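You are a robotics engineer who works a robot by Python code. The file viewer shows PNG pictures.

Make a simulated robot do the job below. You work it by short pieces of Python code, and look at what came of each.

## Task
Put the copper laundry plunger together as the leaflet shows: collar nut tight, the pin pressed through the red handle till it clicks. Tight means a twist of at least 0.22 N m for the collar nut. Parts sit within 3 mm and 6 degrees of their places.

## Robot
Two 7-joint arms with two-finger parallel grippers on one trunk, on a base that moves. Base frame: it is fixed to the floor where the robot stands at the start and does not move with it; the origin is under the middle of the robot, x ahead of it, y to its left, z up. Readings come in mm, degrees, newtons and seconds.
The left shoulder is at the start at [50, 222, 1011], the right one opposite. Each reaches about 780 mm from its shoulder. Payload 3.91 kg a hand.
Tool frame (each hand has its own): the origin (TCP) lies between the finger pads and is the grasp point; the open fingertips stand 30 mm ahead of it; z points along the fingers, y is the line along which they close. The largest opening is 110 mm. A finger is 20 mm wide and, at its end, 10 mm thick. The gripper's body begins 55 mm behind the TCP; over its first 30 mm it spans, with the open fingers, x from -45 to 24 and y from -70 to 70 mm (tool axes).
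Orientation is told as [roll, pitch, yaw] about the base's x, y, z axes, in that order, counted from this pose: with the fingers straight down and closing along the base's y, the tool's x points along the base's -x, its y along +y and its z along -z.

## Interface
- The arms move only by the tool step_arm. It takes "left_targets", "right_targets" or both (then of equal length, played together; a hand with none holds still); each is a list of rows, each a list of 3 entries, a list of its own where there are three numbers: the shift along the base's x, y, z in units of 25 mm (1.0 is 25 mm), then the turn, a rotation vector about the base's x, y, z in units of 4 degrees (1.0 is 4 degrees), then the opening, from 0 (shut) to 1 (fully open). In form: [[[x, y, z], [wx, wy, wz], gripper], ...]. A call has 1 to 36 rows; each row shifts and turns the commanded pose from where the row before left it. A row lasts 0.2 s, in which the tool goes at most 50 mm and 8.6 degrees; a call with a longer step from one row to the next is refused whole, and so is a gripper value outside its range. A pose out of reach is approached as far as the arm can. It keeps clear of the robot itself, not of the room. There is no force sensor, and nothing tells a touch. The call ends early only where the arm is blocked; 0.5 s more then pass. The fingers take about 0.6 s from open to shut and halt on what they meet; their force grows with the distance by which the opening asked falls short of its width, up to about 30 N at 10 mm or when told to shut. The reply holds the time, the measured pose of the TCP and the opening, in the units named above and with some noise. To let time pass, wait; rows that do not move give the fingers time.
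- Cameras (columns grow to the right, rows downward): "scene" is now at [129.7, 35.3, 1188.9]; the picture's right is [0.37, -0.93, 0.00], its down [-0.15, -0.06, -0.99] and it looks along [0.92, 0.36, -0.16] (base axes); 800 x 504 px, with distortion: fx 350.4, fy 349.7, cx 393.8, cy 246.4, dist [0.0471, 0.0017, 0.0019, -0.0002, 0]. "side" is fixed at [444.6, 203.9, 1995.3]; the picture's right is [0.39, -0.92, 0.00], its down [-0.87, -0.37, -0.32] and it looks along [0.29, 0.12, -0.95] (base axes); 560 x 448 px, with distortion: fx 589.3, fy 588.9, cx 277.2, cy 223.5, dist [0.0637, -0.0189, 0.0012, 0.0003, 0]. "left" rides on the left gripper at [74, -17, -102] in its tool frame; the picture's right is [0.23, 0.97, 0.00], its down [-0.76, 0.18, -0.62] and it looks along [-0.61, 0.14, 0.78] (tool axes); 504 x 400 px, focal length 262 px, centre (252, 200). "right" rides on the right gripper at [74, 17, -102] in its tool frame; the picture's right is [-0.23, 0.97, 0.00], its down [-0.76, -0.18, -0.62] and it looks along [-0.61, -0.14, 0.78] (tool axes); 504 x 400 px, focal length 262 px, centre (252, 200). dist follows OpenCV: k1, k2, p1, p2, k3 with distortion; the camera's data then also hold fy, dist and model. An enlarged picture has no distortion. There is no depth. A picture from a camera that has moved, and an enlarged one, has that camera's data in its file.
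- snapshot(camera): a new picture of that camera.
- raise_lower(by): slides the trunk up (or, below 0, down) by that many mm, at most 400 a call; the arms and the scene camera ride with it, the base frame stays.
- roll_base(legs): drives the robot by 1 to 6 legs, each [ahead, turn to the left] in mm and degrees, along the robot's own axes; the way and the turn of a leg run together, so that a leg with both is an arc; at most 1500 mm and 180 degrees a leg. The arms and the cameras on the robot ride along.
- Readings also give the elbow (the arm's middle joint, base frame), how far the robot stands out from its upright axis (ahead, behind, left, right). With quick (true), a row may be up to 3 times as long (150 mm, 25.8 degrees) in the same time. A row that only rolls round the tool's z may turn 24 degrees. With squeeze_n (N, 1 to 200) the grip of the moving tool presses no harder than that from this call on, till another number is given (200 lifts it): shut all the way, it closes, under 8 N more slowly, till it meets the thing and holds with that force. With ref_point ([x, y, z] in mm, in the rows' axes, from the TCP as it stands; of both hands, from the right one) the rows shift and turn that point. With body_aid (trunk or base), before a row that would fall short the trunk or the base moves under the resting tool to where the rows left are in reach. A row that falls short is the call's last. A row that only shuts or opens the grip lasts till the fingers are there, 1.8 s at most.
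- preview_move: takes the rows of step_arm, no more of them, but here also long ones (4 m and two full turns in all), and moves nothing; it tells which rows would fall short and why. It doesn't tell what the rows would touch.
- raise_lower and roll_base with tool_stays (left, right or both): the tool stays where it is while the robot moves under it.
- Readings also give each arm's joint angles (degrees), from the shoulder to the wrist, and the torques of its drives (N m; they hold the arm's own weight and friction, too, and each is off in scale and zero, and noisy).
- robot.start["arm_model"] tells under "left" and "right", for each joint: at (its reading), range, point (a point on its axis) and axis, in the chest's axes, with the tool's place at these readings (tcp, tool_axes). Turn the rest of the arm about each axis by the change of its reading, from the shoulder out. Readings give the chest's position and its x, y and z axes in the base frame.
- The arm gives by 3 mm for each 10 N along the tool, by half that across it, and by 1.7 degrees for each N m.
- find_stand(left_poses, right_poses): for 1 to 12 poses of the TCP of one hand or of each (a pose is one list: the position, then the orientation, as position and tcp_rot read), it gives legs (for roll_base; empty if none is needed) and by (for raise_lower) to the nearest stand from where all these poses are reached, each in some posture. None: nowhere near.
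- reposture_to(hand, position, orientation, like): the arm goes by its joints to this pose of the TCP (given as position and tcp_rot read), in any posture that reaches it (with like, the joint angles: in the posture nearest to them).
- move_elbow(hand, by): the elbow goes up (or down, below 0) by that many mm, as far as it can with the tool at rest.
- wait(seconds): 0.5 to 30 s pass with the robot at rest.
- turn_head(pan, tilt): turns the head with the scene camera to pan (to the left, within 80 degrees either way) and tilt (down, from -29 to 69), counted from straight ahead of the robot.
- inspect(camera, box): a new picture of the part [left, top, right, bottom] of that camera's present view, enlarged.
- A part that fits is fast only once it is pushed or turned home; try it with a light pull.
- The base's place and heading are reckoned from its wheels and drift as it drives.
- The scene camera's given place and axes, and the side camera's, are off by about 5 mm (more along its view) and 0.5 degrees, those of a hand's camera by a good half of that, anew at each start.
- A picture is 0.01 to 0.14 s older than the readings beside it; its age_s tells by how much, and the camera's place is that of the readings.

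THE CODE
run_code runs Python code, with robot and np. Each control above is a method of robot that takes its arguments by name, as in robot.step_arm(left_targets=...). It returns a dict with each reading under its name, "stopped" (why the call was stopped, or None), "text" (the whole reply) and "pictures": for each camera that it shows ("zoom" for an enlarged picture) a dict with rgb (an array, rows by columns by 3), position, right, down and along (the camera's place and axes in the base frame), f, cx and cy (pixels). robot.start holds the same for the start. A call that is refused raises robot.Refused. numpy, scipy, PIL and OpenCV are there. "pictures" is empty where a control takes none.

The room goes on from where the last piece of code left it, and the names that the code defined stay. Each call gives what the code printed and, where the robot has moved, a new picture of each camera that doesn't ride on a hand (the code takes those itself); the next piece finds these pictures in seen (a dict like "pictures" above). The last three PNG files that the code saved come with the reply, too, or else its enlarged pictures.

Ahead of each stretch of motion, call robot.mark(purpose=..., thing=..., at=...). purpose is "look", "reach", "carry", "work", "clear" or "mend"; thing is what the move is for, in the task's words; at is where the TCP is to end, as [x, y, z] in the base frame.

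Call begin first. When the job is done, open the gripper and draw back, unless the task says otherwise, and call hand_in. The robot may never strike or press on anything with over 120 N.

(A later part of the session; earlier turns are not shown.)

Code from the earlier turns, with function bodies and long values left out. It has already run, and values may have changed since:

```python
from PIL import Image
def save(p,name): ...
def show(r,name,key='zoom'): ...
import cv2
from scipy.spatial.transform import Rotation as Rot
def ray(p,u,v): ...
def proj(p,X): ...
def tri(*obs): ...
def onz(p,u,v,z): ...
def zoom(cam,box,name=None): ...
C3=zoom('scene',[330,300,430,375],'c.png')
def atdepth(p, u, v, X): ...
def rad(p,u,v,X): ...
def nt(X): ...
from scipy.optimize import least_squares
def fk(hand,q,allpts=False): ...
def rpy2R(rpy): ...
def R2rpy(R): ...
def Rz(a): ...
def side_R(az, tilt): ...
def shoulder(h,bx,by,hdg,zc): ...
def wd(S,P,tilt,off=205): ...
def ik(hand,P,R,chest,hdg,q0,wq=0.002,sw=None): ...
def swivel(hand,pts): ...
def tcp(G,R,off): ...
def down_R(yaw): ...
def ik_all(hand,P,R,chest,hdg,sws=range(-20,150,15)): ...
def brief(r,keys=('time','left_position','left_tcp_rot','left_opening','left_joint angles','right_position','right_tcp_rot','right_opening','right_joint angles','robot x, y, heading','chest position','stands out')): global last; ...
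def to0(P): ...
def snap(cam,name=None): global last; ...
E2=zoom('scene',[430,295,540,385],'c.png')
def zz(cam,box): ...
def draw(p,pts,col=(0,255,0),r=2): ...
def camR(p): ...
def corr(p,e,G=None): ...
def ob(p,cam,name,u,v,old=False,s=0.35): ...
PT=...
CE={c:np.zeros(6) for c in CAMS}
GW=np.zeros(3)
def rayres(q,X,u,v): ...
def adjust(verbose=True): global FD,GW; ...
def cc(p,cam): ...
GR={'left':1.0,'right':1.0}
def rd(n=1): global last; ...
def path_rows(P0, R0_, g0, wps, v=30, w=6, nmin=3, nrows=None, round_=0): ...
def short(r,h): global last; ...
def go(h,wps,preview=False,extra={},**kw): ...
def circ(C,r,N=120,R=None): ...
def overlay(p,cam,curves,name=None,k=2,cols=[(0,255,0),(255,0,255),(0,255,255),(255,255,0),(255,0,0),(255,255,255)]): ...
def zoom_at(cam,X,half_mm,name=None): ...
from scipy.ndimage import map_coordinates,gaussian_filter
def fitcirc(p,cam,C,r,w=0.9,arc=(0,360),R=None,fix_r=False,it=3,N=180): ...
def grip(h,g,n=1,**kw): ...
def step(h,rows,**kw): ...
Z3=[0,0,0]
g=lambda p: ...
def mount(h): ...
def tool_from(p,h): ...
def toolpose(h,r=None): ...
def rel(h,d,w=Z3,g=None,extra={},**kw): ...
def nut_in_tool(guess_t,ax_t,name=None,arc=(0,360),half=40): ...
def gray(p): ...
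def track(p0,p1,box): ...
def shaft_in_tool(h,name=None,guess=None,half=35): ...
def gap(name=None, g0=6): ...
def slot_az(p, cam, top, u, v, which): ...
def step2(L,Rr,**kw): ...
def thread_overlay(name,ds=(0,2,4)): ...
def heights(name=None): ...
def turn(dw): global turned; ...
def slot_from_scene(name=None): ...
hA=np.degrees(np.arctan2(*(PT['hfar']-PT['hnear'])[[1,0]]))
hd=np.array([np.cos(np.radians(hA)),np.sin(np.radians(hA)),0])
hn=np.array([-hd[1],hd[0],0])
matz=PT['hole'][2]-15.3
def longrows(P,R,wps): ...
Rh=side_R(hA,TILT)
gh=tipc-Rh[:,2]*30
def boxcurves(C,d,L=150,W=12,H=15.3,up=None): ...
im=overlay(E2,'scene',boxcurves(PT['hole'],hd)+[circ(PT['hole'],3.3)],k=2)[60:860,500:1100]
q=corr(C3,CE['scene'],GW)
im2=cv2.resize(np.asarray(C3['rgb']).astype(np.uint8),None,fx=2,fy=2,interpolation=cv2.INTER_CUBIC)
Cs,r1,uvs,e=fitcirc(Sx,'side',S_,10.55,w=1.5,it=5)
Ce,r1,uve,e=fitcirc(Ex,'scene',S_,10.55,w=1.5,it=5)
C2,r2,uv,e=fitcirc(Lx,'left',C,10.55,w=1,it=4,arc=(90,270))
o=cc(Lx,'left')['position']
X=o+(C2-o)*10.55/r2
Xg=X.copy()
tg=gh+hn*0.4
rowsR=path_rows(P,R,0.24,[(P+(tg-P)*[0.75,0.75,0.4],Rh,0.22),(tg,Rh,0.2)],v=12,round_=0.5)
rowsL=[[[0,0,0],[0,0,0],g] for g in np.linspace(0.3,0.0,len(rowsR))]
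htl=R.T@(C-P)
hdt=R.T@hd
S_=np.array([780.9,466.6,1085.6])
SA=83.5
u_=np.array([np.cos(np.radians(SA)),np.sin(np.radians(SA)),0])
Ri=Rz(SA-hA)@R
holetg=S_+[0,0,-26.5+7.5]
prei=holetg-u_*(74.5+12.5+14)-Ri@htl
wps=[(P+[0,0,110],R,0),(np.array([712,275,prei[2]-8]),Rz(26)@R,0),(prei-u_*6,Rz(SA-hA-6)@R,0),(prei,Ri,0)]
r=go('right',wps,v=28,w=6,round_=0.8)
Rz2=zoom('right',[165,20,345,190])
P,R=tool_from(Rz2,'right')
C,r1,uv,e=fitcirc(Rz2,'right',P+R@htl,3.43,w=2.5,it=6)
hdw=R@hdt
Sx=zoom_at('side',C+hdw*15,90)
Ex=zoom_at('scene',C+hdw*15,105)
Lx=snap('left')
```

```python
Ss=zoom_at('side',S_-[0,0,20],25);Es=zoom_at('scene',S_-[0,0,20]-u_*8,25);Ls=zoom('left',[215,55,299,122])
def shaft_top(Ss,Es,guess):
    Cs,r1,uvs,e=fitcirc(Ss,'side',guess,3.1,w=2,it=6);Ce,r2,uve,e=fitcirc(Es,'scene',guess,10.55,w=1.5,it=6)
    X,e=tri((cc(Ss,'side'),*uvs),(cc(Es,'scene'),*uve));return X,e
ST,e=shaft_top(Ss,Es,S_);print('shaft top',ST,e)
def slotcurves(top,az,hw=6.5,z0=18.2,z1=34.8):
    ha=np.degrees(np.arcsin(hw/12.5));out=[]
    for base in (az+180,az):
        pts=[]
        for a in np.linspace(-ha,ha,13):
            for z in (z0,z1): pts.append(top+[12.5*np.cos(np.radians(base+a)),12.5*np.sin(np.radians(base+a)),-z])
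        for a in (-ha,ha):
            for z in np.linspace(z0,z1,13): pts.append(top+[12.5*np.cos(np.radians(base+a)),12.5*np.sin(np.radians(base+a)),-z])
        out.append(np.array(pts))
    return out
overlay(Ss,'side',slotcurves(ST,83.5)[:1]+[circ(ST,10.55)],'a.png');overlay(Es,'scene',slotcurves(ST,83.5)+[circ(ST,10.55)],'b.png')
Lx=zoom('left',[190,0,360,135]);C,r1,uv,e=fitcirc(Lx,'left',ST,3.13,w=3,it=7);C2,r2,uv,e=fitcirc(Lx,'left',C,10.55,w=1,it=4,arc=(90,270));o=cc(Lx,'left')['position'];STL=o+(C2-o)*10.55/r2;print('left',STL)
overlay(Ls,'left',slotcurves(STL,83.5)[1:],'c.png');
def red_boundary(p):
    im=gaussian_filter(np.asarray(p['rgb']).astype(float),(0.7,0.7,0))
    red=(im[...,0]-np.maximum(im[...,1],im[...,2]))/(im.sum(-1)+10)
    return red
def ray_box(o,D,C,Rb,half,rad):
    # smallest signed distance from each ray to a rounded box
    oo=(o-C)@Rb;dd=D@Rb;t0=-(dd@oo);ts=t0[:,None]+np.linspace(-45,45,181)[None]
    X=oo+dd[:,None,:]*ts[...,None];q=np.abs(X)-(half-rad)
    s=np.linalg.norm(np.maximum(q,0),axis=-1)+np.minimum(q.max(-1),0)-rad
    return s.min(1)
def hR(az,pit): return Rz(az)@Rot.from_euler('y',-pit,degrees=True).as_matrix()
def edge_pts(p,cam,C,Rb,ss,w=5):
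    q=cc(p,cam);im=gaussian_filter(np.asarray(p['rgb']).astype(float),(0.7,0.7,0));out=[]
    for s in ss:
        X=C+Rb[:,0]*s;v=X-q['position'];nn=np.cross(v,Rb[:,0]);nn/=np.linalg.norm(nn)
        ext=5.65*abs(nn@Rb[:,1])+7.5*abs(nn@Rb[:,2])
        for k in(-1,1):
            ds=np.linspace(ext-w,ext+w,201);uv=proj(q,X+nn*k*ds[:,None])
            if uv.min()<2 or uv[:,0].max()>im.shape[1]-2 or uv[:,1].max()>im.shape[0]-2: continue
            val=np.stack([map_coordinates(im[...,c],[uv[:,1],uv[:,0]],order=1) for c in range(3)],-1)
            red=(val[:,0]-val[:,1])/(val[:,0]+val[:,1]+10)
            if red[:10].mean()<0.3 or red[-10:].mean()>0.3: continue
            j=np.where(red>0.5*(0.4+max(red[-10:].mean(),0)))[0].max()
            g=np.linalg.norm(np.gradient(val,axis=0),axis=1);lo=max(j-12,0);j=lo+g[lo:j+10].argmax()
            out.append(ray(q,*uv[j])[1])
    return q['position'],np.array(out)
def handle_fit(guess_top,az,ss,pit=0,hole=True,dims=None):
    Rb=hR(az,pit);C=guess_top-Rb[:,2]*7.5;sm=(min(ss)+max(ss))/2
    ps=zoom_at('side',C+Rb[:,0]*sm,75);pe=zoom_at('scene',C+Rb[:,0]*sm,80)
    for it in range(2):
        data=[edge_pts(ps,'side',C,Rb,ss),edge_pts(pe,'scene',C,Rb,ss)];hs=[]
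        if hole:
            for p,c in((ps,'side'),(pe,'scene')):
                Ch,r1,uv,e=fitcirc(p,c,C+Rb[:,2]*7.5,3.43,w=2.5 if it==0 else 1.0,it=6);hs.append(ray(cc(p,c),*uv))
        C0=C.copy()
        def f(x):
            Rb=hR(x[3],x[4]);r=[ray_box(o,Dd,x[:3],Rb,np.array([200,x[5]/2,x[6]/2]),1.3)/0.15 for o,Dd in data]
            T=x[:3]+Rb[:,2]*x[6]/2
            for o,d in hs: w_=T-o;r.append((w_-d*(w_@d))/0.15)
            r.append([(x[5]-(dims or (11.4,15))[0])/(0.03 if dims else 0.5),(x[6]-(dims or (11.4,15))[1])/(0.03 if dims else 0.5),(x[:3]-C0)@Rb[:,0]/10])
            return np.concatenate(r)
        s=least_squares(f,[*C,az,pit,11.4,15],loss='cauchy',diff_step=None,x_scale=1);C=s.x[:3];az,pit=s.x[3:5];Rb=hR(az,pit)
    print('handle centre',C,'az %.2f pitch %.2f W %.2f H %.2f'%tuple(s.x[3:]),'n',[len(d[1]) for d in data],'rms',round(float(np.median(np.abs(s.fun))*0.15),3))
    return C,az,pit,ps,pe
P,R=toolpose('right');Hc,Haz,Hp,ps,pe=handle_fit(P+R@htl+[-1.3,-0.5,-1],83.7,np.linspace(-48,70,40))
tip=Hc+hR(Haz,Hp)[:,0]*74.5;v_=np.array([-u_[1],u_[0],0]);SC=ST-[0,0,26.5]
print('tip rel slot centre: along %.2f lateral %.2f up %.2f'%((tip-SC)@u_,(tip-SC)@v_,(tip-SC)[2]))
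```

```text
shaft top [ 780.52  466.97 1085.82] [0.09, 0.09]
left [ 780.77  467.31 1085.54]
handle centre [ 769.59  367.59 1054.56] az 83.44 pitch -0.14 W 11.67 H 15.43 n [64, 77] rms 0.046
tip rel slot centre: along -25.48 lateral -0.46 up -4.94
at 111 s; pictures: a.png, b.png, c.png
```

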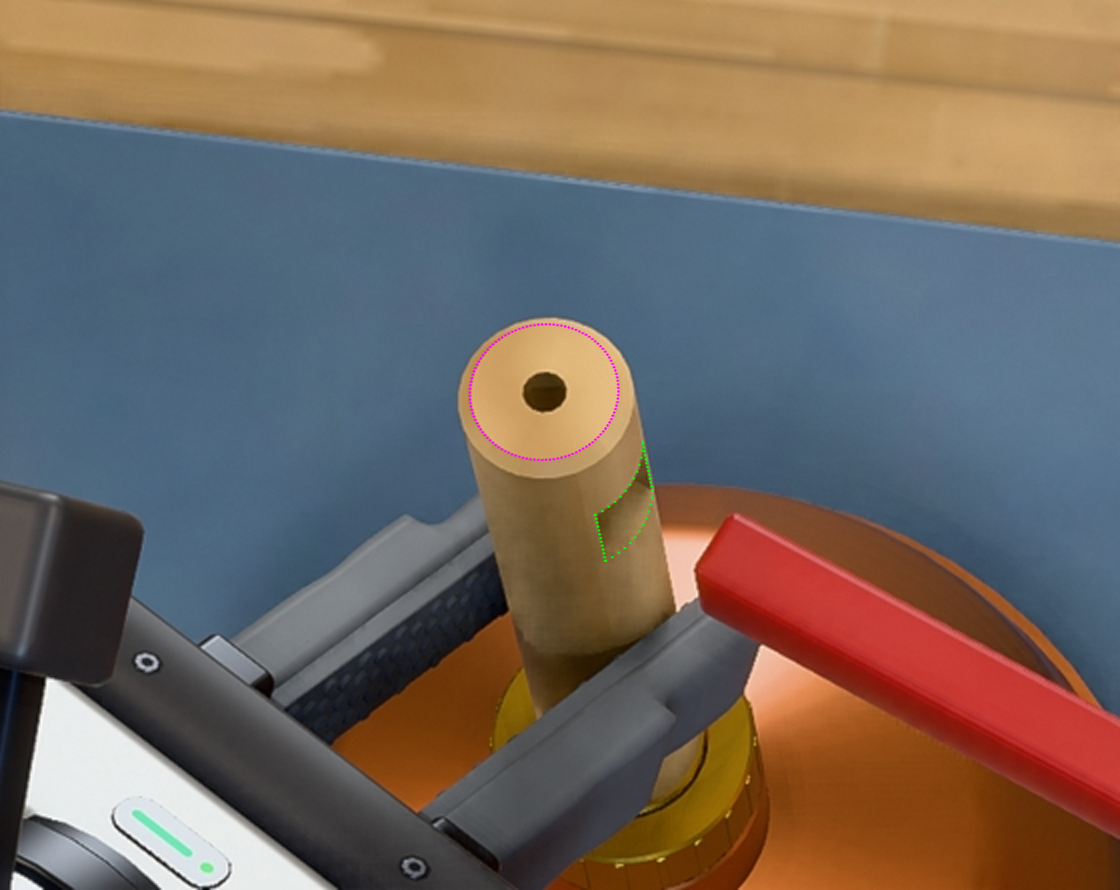

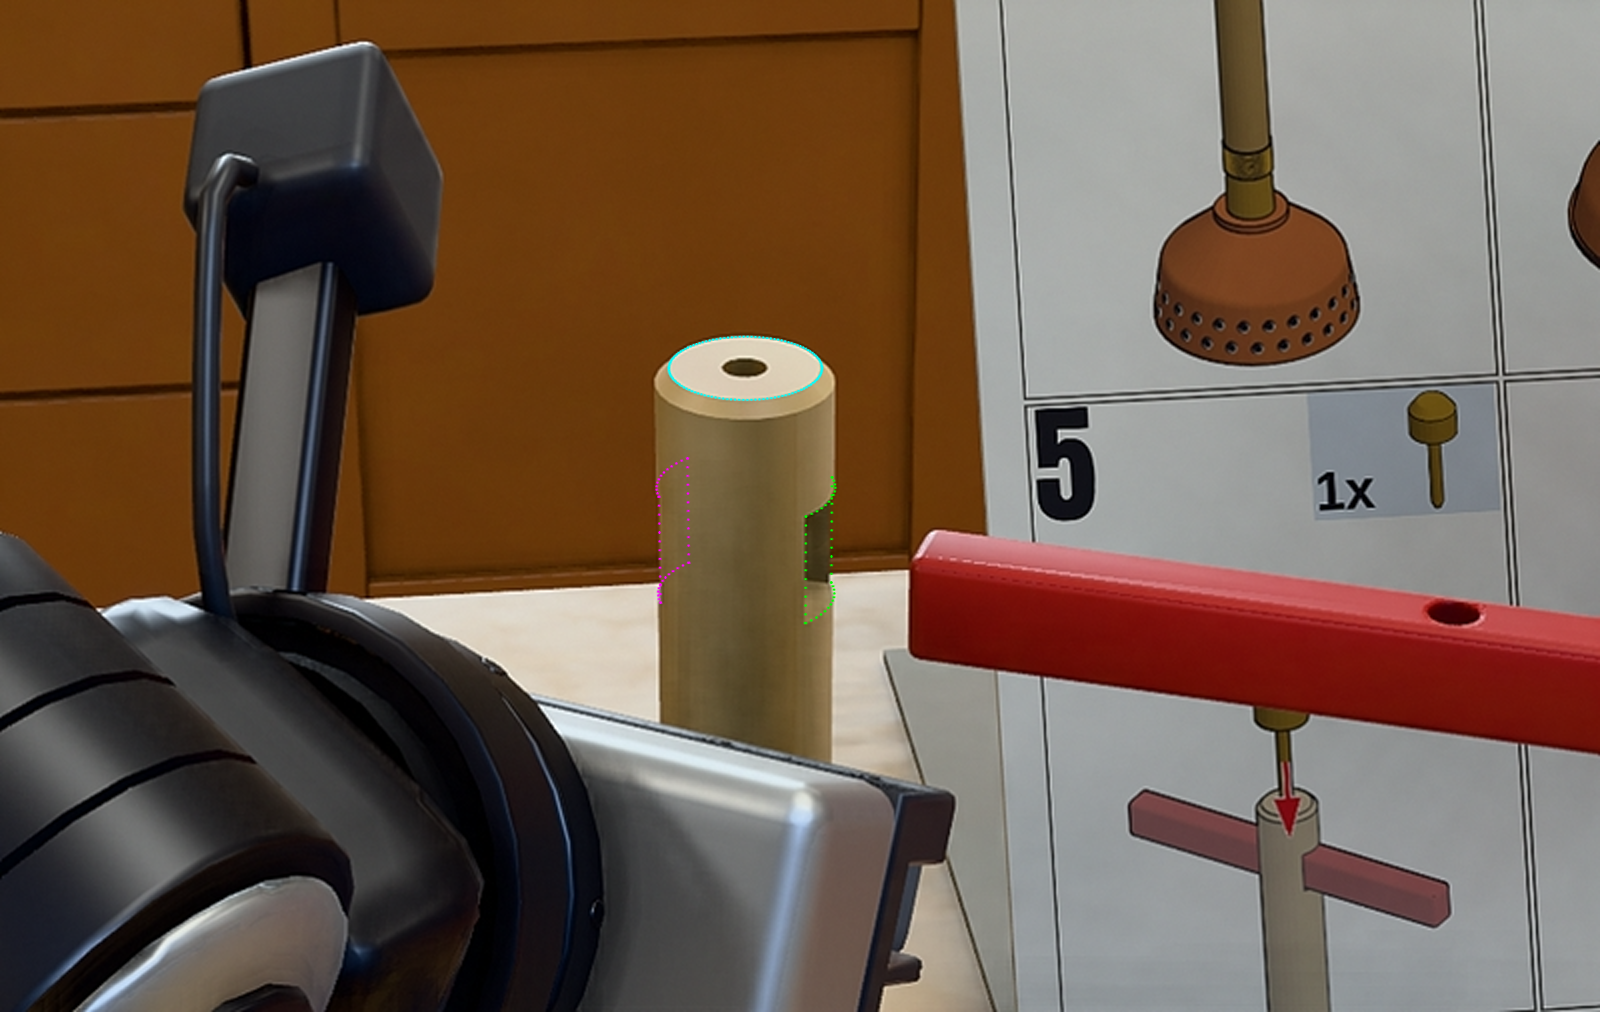

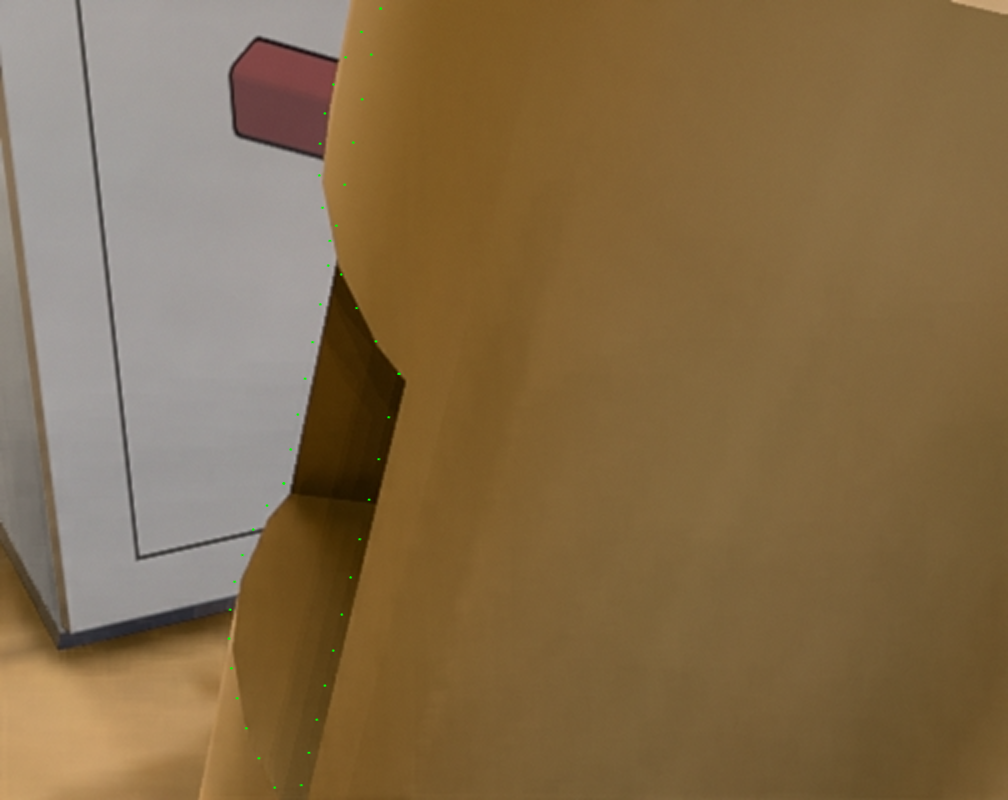

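```python
d=u_*10.5+v_*0.45+[0,0,4.9]
robot.mark(purpose='carry',thing='red handle',at=(P+d).tolist())
r=step('right',[(u_*2+v_*0.45+[0,0,2.5],Z3,0),(u_*4+[0,0,2.4],Z3,0),(u_*3.2,Z3,0),(u_*1.3,Z3,0)])
def report(ss,hole=True,adv=0):
    global Hc,Haz,Hp,ST,SC,ps,pe
    Hc,Haz,Hp,ps,pe=handle_fit(Hc+adv+[0,0,7.6],Haz,ss,hole=hole,dims=(11.67,15.43))
    Ss=zoom_at('side',ST-[0,0,20],25);Es=zoom_at('scene',ST-[0,0,20]-u_*8,25);ST,e=shaft_top(Ss,Es,ST);SC=ST-[0,0,26.5]
    Rb=hR(Haz,Hp);tip=Hc+Rb[:,0]*74.5;at=Hc+Rb[:,0]*min(74.5,(SC-Hc)@Rb[:,0])
    print('shaft top',ST,e,'| centre along %.2f | tip along %.2f | at slot: lateral %.2f up %.2f'%((Hc-SC)@u_,(tip-SC)@u_,(at-SC)@v_,(at-SC)[2]))
    return Ss,Es
Ss,Es=report(np.linspace(-48,68,40),adv=d)
save(Ss,'a.png');overlay(Es,'scene',slotcurves(ST,83.5)[:1],'b.png');Lx=zoom('left',[215,30,395,175],'c.png')
```

```text
t 112.3 stopped None right [761.7, 297.0, 1087.7] [-0.4, 35.1, -96.8] open 10.9 
  q [109.2, 70.1, -104.6, 84.4, -61.1, 66.9, -41.8] 
  tq [9.05, -3.34, 6.42, 0.03, 0.29, -0.53, 0.05] chest [134.7, 333.2, 1185.4]
handle centre [ 770.49  377.83 1060.41] az 83.57 pitch -0.03 W 11.68 H 15.44 n [65, 80] rms 0.059
shaft top [ 780.51  466.97 1085.82] [0.1, 0.1] | centre along -89.70 | tip along -15.20 | at slot: lateral -0.04 up 1.06
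at 112 s; pictures: scene, side, a.png, b.png, c.png
```

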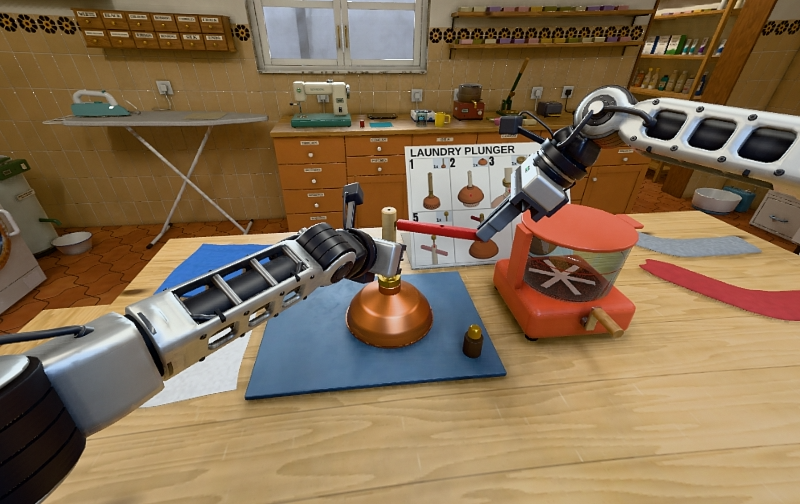

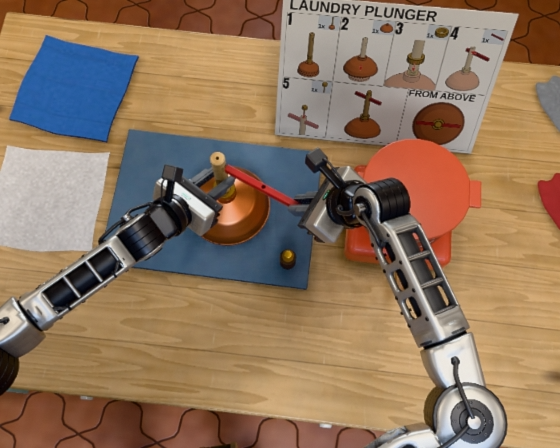

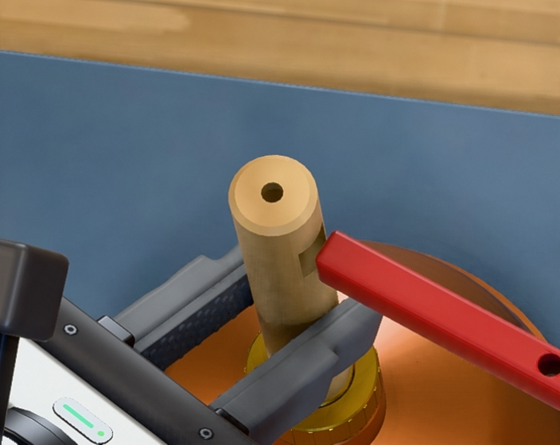

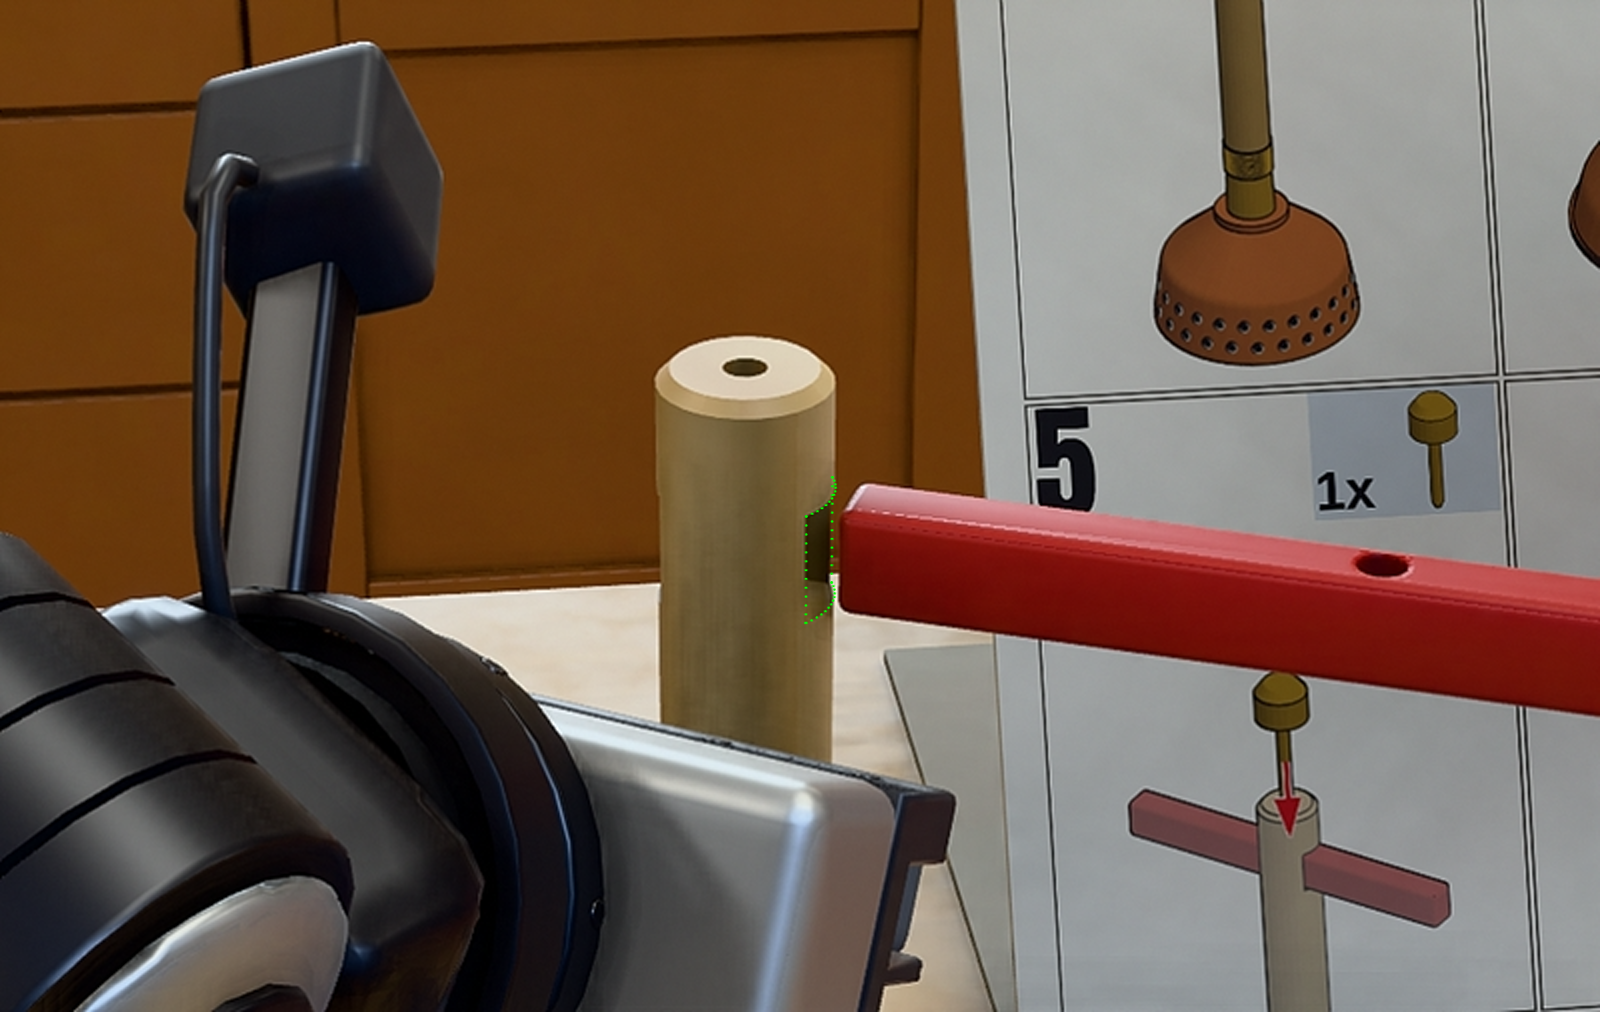

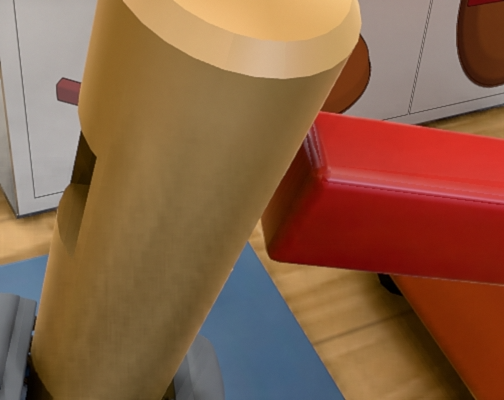

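```python
P,R=toolpose('right')
robot.mark(purpose='work',thing='red handle',at=(P+u_*10).tolist())
r=step('right',[(u_*0.7+[0,0,-0.85],Z3,0),(u_*1.5,Z3,0),(u_*2.3,Z3,0),(u_*2.8,Z3,0),(u_*2.7,Z3,0)]);short(r,'left')
Ss,Es=report(np.linspace(-48,58,40),adv=u_*10+[0,0,-1])
save(Ss,'a.png');overlay(Es,'scene',slotcurves(ST,83.5)[:1],'b.png',k=1);
```

```text
t 113.6 stopped None right [764.1, 308.5, 1086.7] [-0.4, 35.1, -96.8] open 10.9 
  q [108.6, 68.6, -104.5, 84.0, -61.2, 66.1, -41.0] 
  tq [9.3, -3.17, 6.47, -0.54, 0.34, -0.48, -0.04] chest [134.7, 333.2, 1185.4]
t 113.6 stopped None left [766.6, 470.9, 1015.2] [-0.4, 62.9, 164.7] open 24.2 
  q [76.2, -11.6, -83.8, 47.8, 49.3, -27.2, -152.3] 
  tq [15.48, -2.01, 5.13, 1.42, -0.19, 0.74, -0.07] chest [134.7, 333.2, 1185.4]
handle centre [ 771.59  387.81 1058.82] az 83.54 pitch -0.07 W 11.67 H 15.44 n [61, 79] rms 0.063
shaft top [ 780.51  466.97 1085.84] [0.11, 0.11] | centre along -79.66 | tip along -5.16 | at slot: lateral -0.05 up -0.62
at 114 s; pictures: scene, side, a.png, b.png
```

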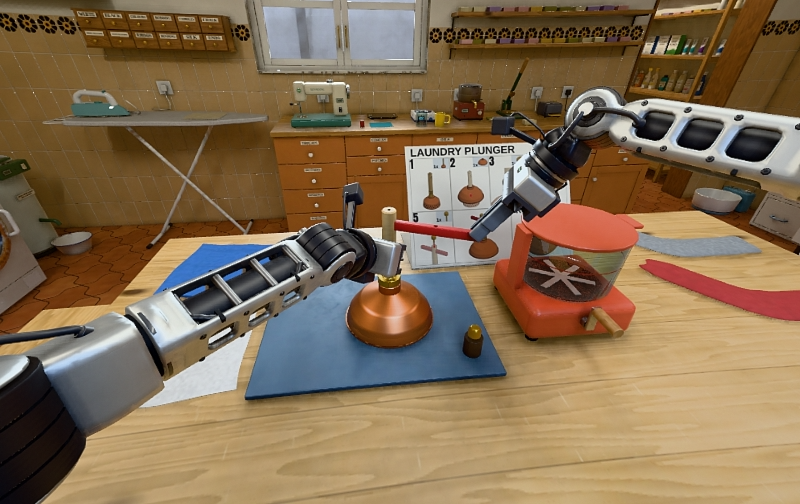

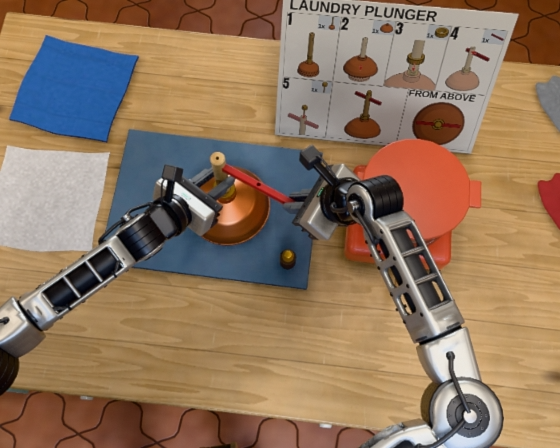

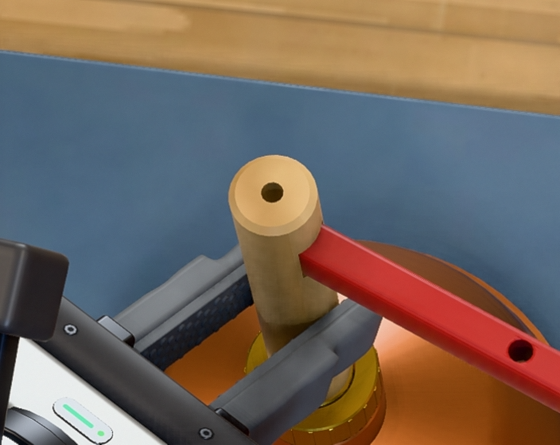

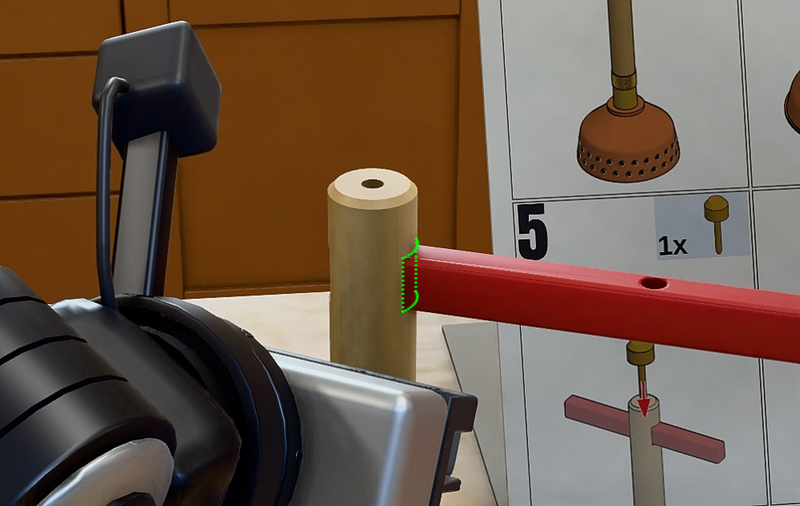

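```python
P,R=toolpose('right')
robot.mark(purpose='work',thing='red handle',at=(P+u_*58).tolist())
ds=[3,6,8,9,9,9,7,5,2];print(sum(ds))
r=step('right',[(u_*d+[0,0,0.3 if i==0 else 0],Z3,0) for i,d in enumerate(ds)]);short(r,'left')
Ss,Es=report(np.concatenate([np.linspace(-48,0,20),np.linspace(45,70,12)]),adv=u_*58)
overlay(ps,'side',boxcurves(Hc+[0,0,7.7],hR(Haz,Hp)[:,0],149,11.6,15.4),'a.png');overlay(pe,'scene',boxcurves(Hc+[0,0,7.7],hR(Haz,Hp)[:,0],149,11.6,15.4),'b.png',k=1);Rx=snap('right','c.png')
```

```text
58
t 115.8 stopped None right [770.3, 365.3, 1087.9] [-0.4, 35.1, -96.8] open 10.9 
  q [108.9, 59.1, -107.1, 79.3, -59.7, 62.2, -37.7] 
  tq [11.04, -2.55, 6.43, -0.88, 0.41, -0.53, -0.04] chest [133.9, 333.0, 1184.4]
t 115.8 stopped None left [766.6, 470.9, 1015.2] [-0.3, 62.9, 164.9] open 24.2 
  q [76.4, -11.6, -83.8, 47.9, 49.5, -27.4, -152.3] 
  tq [15.3, -1.86, 5.1, 1.75, -0.22, 0.83, -0.09] chest [133.9, 333.0, 1184.4]
handle centre [ 778.23  445.98 1059.33] az 83.63 pitch -0.16 W 11.66 H 15.01 n [59, 64] rms 0.106
shaft top [ 780.47  466.96 1085.92] [0.13, 0.13] | centre along -21.10 | tip along 53.40 | at slot: lateral -0.10 up -0.15
at 116 s; pictures: scene, side, a.png, b.png, c.png
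```

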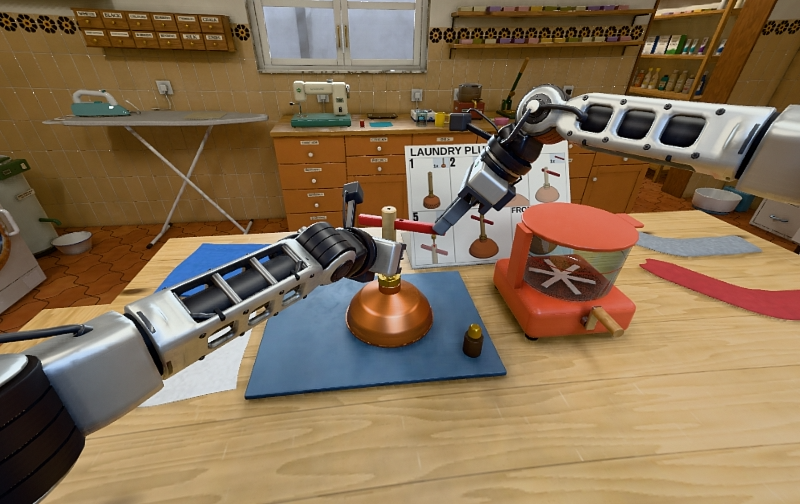

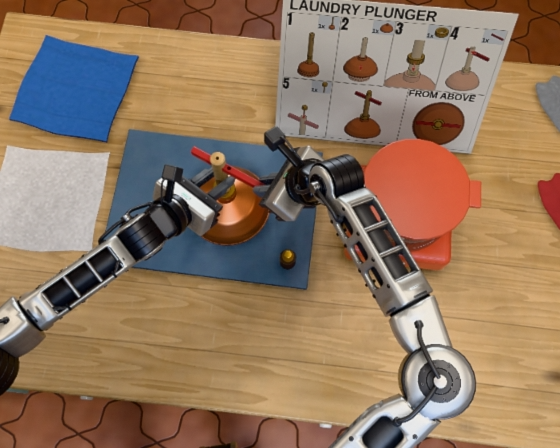

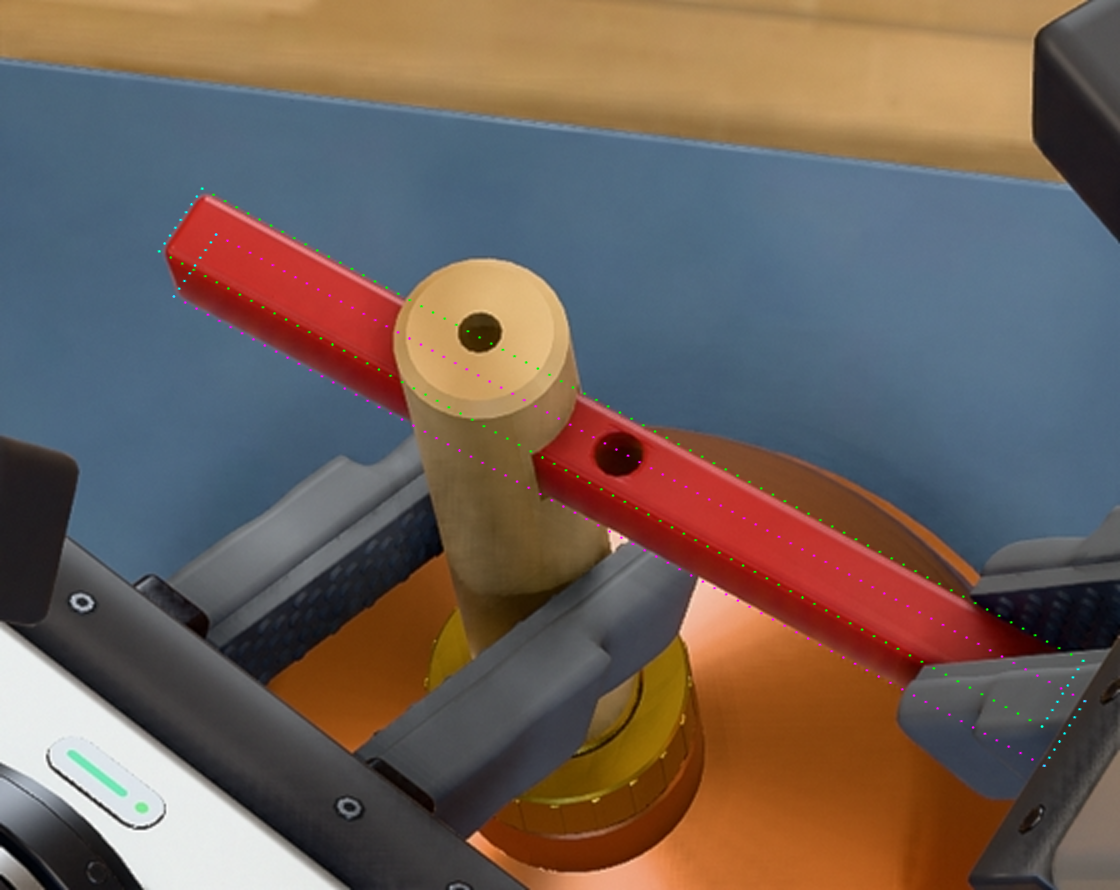

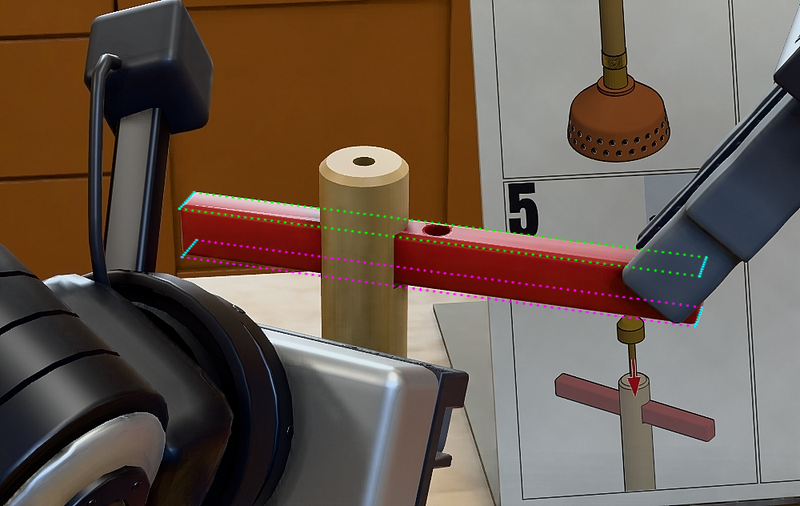

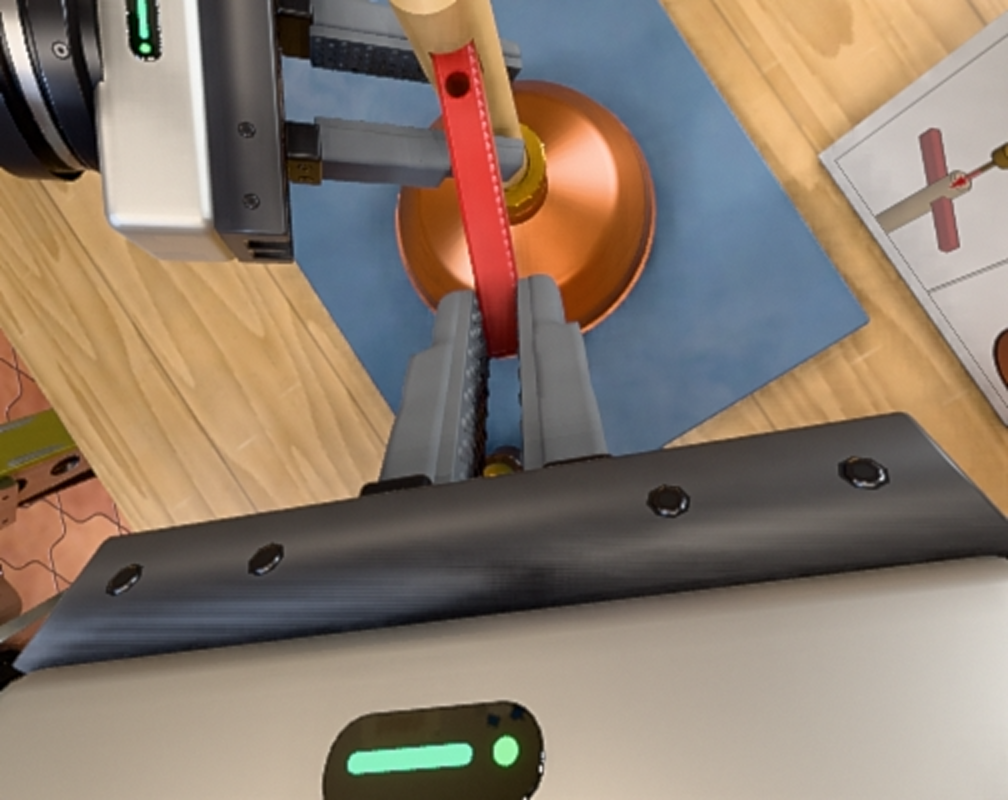

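```python
Sref=zoom('side',[165,125,258,199]);Eref2=zoom('scene',[325,175,458,259])
Ch,r1,uv,e=fitcirc(Sref,'side',Hc+[0,0,7.6],3.43,w=1.0,it=5);Cs,r2,uv,e=fitcirc(Sref,'side',ST,3.1,w=1,it=5)
h0=(Ch-Cs)@u_;print('hole rel shaft (side only)',h0,(Ch-Cs)@v_)
tip0=Hc+u_*73+[0,0,7.6];ut=proj(cc(Sref,'side'),tip0);tb=[int(ut[0]-22),int(ut[1]-28),int(ut[0]+22),int(ut[1]+38)]
P,R=toolpose('right')
robot.mark(purpose='work',thing='red handle',at=(P+u_*21.1).tolist())
ds=[3,6,6,3.8,1.6,0.6];print(sum(ds))
r=step('right',[(u_*d+[0,0,-0.1 if i==0 else 0],Z3,0) for i,d in enumerate(ds)]);short(r,'left')
def hole_now(name=None):
    p=zoom('side',[165,125,258,199],name);d,mx=track(Sref,p,tb);q=cc(p,'side')
    X=onz(q,*(ut+d),tip0[2]);Cs2,r2,uv,e=fitcirc(p,'side',ST,3.1,w=1.5,it=5)
    print('tip moved',(X-tip0)@u_,(X-tip0)@v_,mx,'shaft moved',(Cs2-Cs)@u_,(Cs2-Cs)@v_,'=> hole off',h0+(X-tip0)@u_-(Cs2-Cs)@u_)
hole_now('a.png')
Rx=zoom('right',[170,0,290,95],'b.png');Ex=zoom('scene',[325,175,458,259],'c.png')
```

```text
hole rel shaft (side only) -21.22787126400039 -0.3599152019283886
21.0
t 117.3 stopped None right [772.0, 385.9, 1086.9] [-0.3, 35.1, -96.8] open 10.9 
  q [108.1, 55.8, -106.8, 77.5, -59.7, 61.3, -36.4] 
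  tq [11.46, -2.69, 6.43, -0.76, 0.45, -0.47, -0.04] chest [133.9, 333.0, 1184.4]
t 117.3 stopped None left [766.6, 470.9, 1015.2] [-0.3, 62.9, 164.9] open 24.2 
  q [76.4, -11.6, -83.8, 47.9, 49.5, -27.4, -152.3] 
  tq [15.37, -1.96, 5.08, 1.56, -0.23, 0.73, -0.07] chest [133.9, 333.0, 1184.4]
tip moved 20.172029297882897 0.33888887611748814 0.97 shaft moved 0.008938198702933681 0.008769879466628503 => hole off -1.0647801648204283
at 117 s; pictures: scene, side, a.png, b.png, c.png
```

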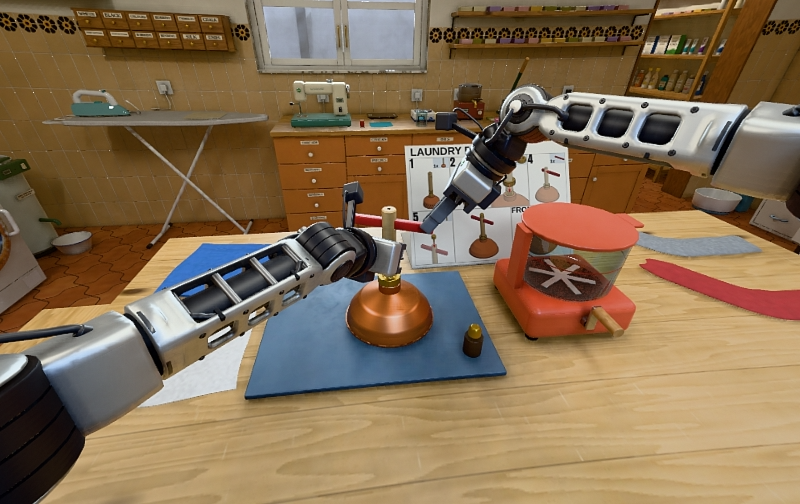

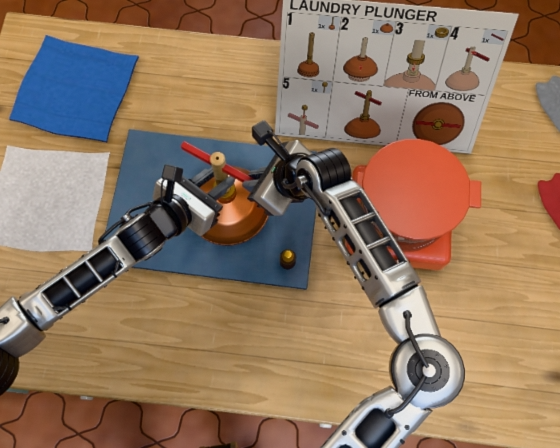

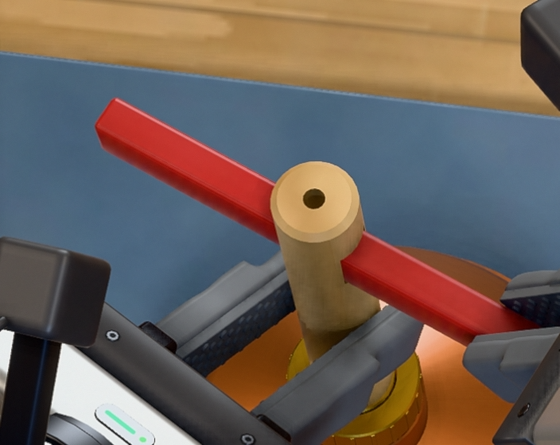

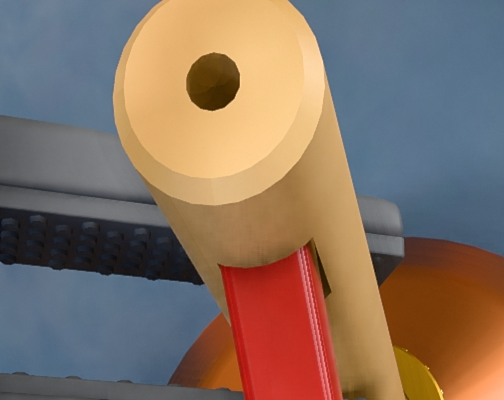

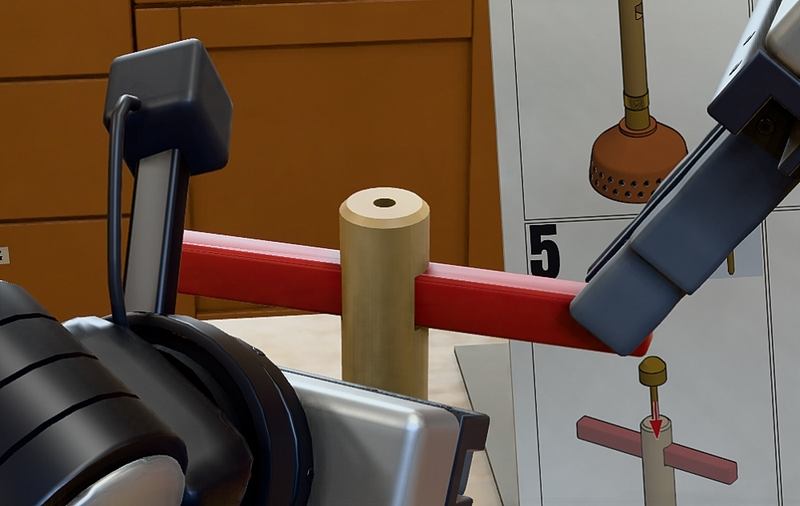

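```python
def hole_right():
    p=zoom('right',[170,0,290,95]);P,R=tool_from(p,'right');H=P+R@np.array([54.8,0.08,60.64])
    g=H+[0,0,18.8];C,r1,uv,e=fitcirc(p,'right',g,3.13,w=2.5,it=6);C2,r2,uv,e=fitcirc(p,'right',C,10.55,w=0.8,it=4,arc=(170,360));o=cc(p,'right')['position'];X=o+(C2-o)*10.55/r2
    print('right cam: hole - shaft along',(H-C2)@u_,'lateral',(H-C2)@v_,'r',r1,r2,'scaled',(H-X)@u_,(H-X)@v_,(H-X)[2])
hole_right()
# scene camera: track the fingertip at the handle's near end
f0=Hc-u_*58-v_*12;uf=proj(cc(Eref2,'scene'),f0);fb=[int(uf[0]-30),int(uf[1]-25),int(uf[0]+35),int(uf[1]+45)]
def hole_scene():
    p=zoom('scene',[325,175,458,259]);d,mx=track(Eref2,p,fb);o,dd=ray(cc(p,'scene'),*(uf+d));X=o+dd*((f0-o)@v_)/(dd@v_)
    print('scene: finger moved along',(X-f0)@u_,'up',(X-f0)[2],mx)
hole_scene()
```

```text
right cam: hole - shaft along -0.6510839906081476 lateral 0.42777614664969243 r 3.0694424009916217 10.313472732435695 scaled -2.492740477651135 0.04018770271205882 -15.927474770284562
scene: finger moved along 20.992180228872115 up -0.30198483245794705 0.95
at 117 s; pictures: 454_zoom.png, 455_zoom.png
```

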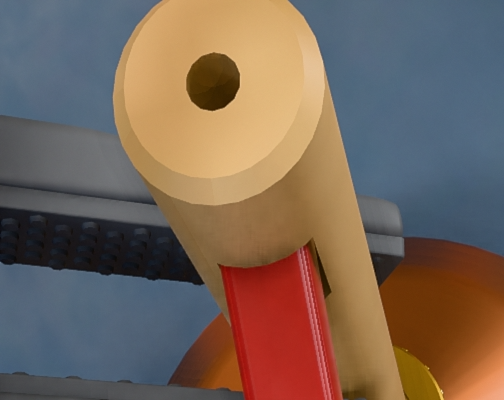

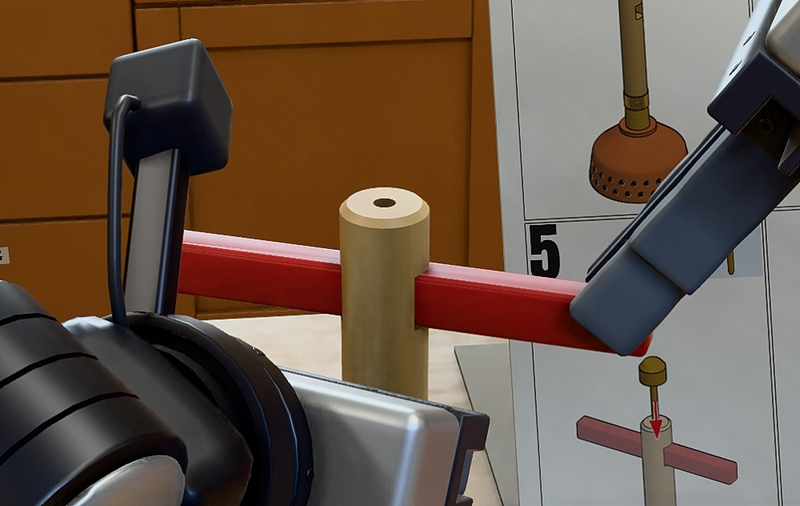

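```python
r=step('right',[(u_*0.7+[0,0,-0.1],Z3,0)])
hole_now();hole_right();hole_scene()
```

```text
t 117.8 stopped None right [772.0, 385.9, 1086.9] [-0.4, 35.1, -96.8] open 10.9 
  q [108.1, 55.8, -106.8, 77.5, -59.7, 61.2, -36.5] 
  tq [11.33, -2.83, 6.51, -0.9, 0.43, -0.39, -0.03] chest [133.9, 333.0, 1184.4]
tip moved 20.314599558583463 0.2554579075174156 0.98 shaft moved 0.0005183315293017436 0.017293404924408066 => hole off -0.9137900369462301
right cam: hole - shaft along -0.6094088082888136 lateral 0.441156862395626 r 3.0667369560134654 10.309358249257066 scaled -2.4845198408575815 0.045818678570272525 -15.877388898674326
scene: finger moved along 20.998684265249153 up -0.31498744969212567 0.95
at 118 s; pictures: scene, side, 457_zoom.png, 458_zoom.png, 459_zoom.png
```

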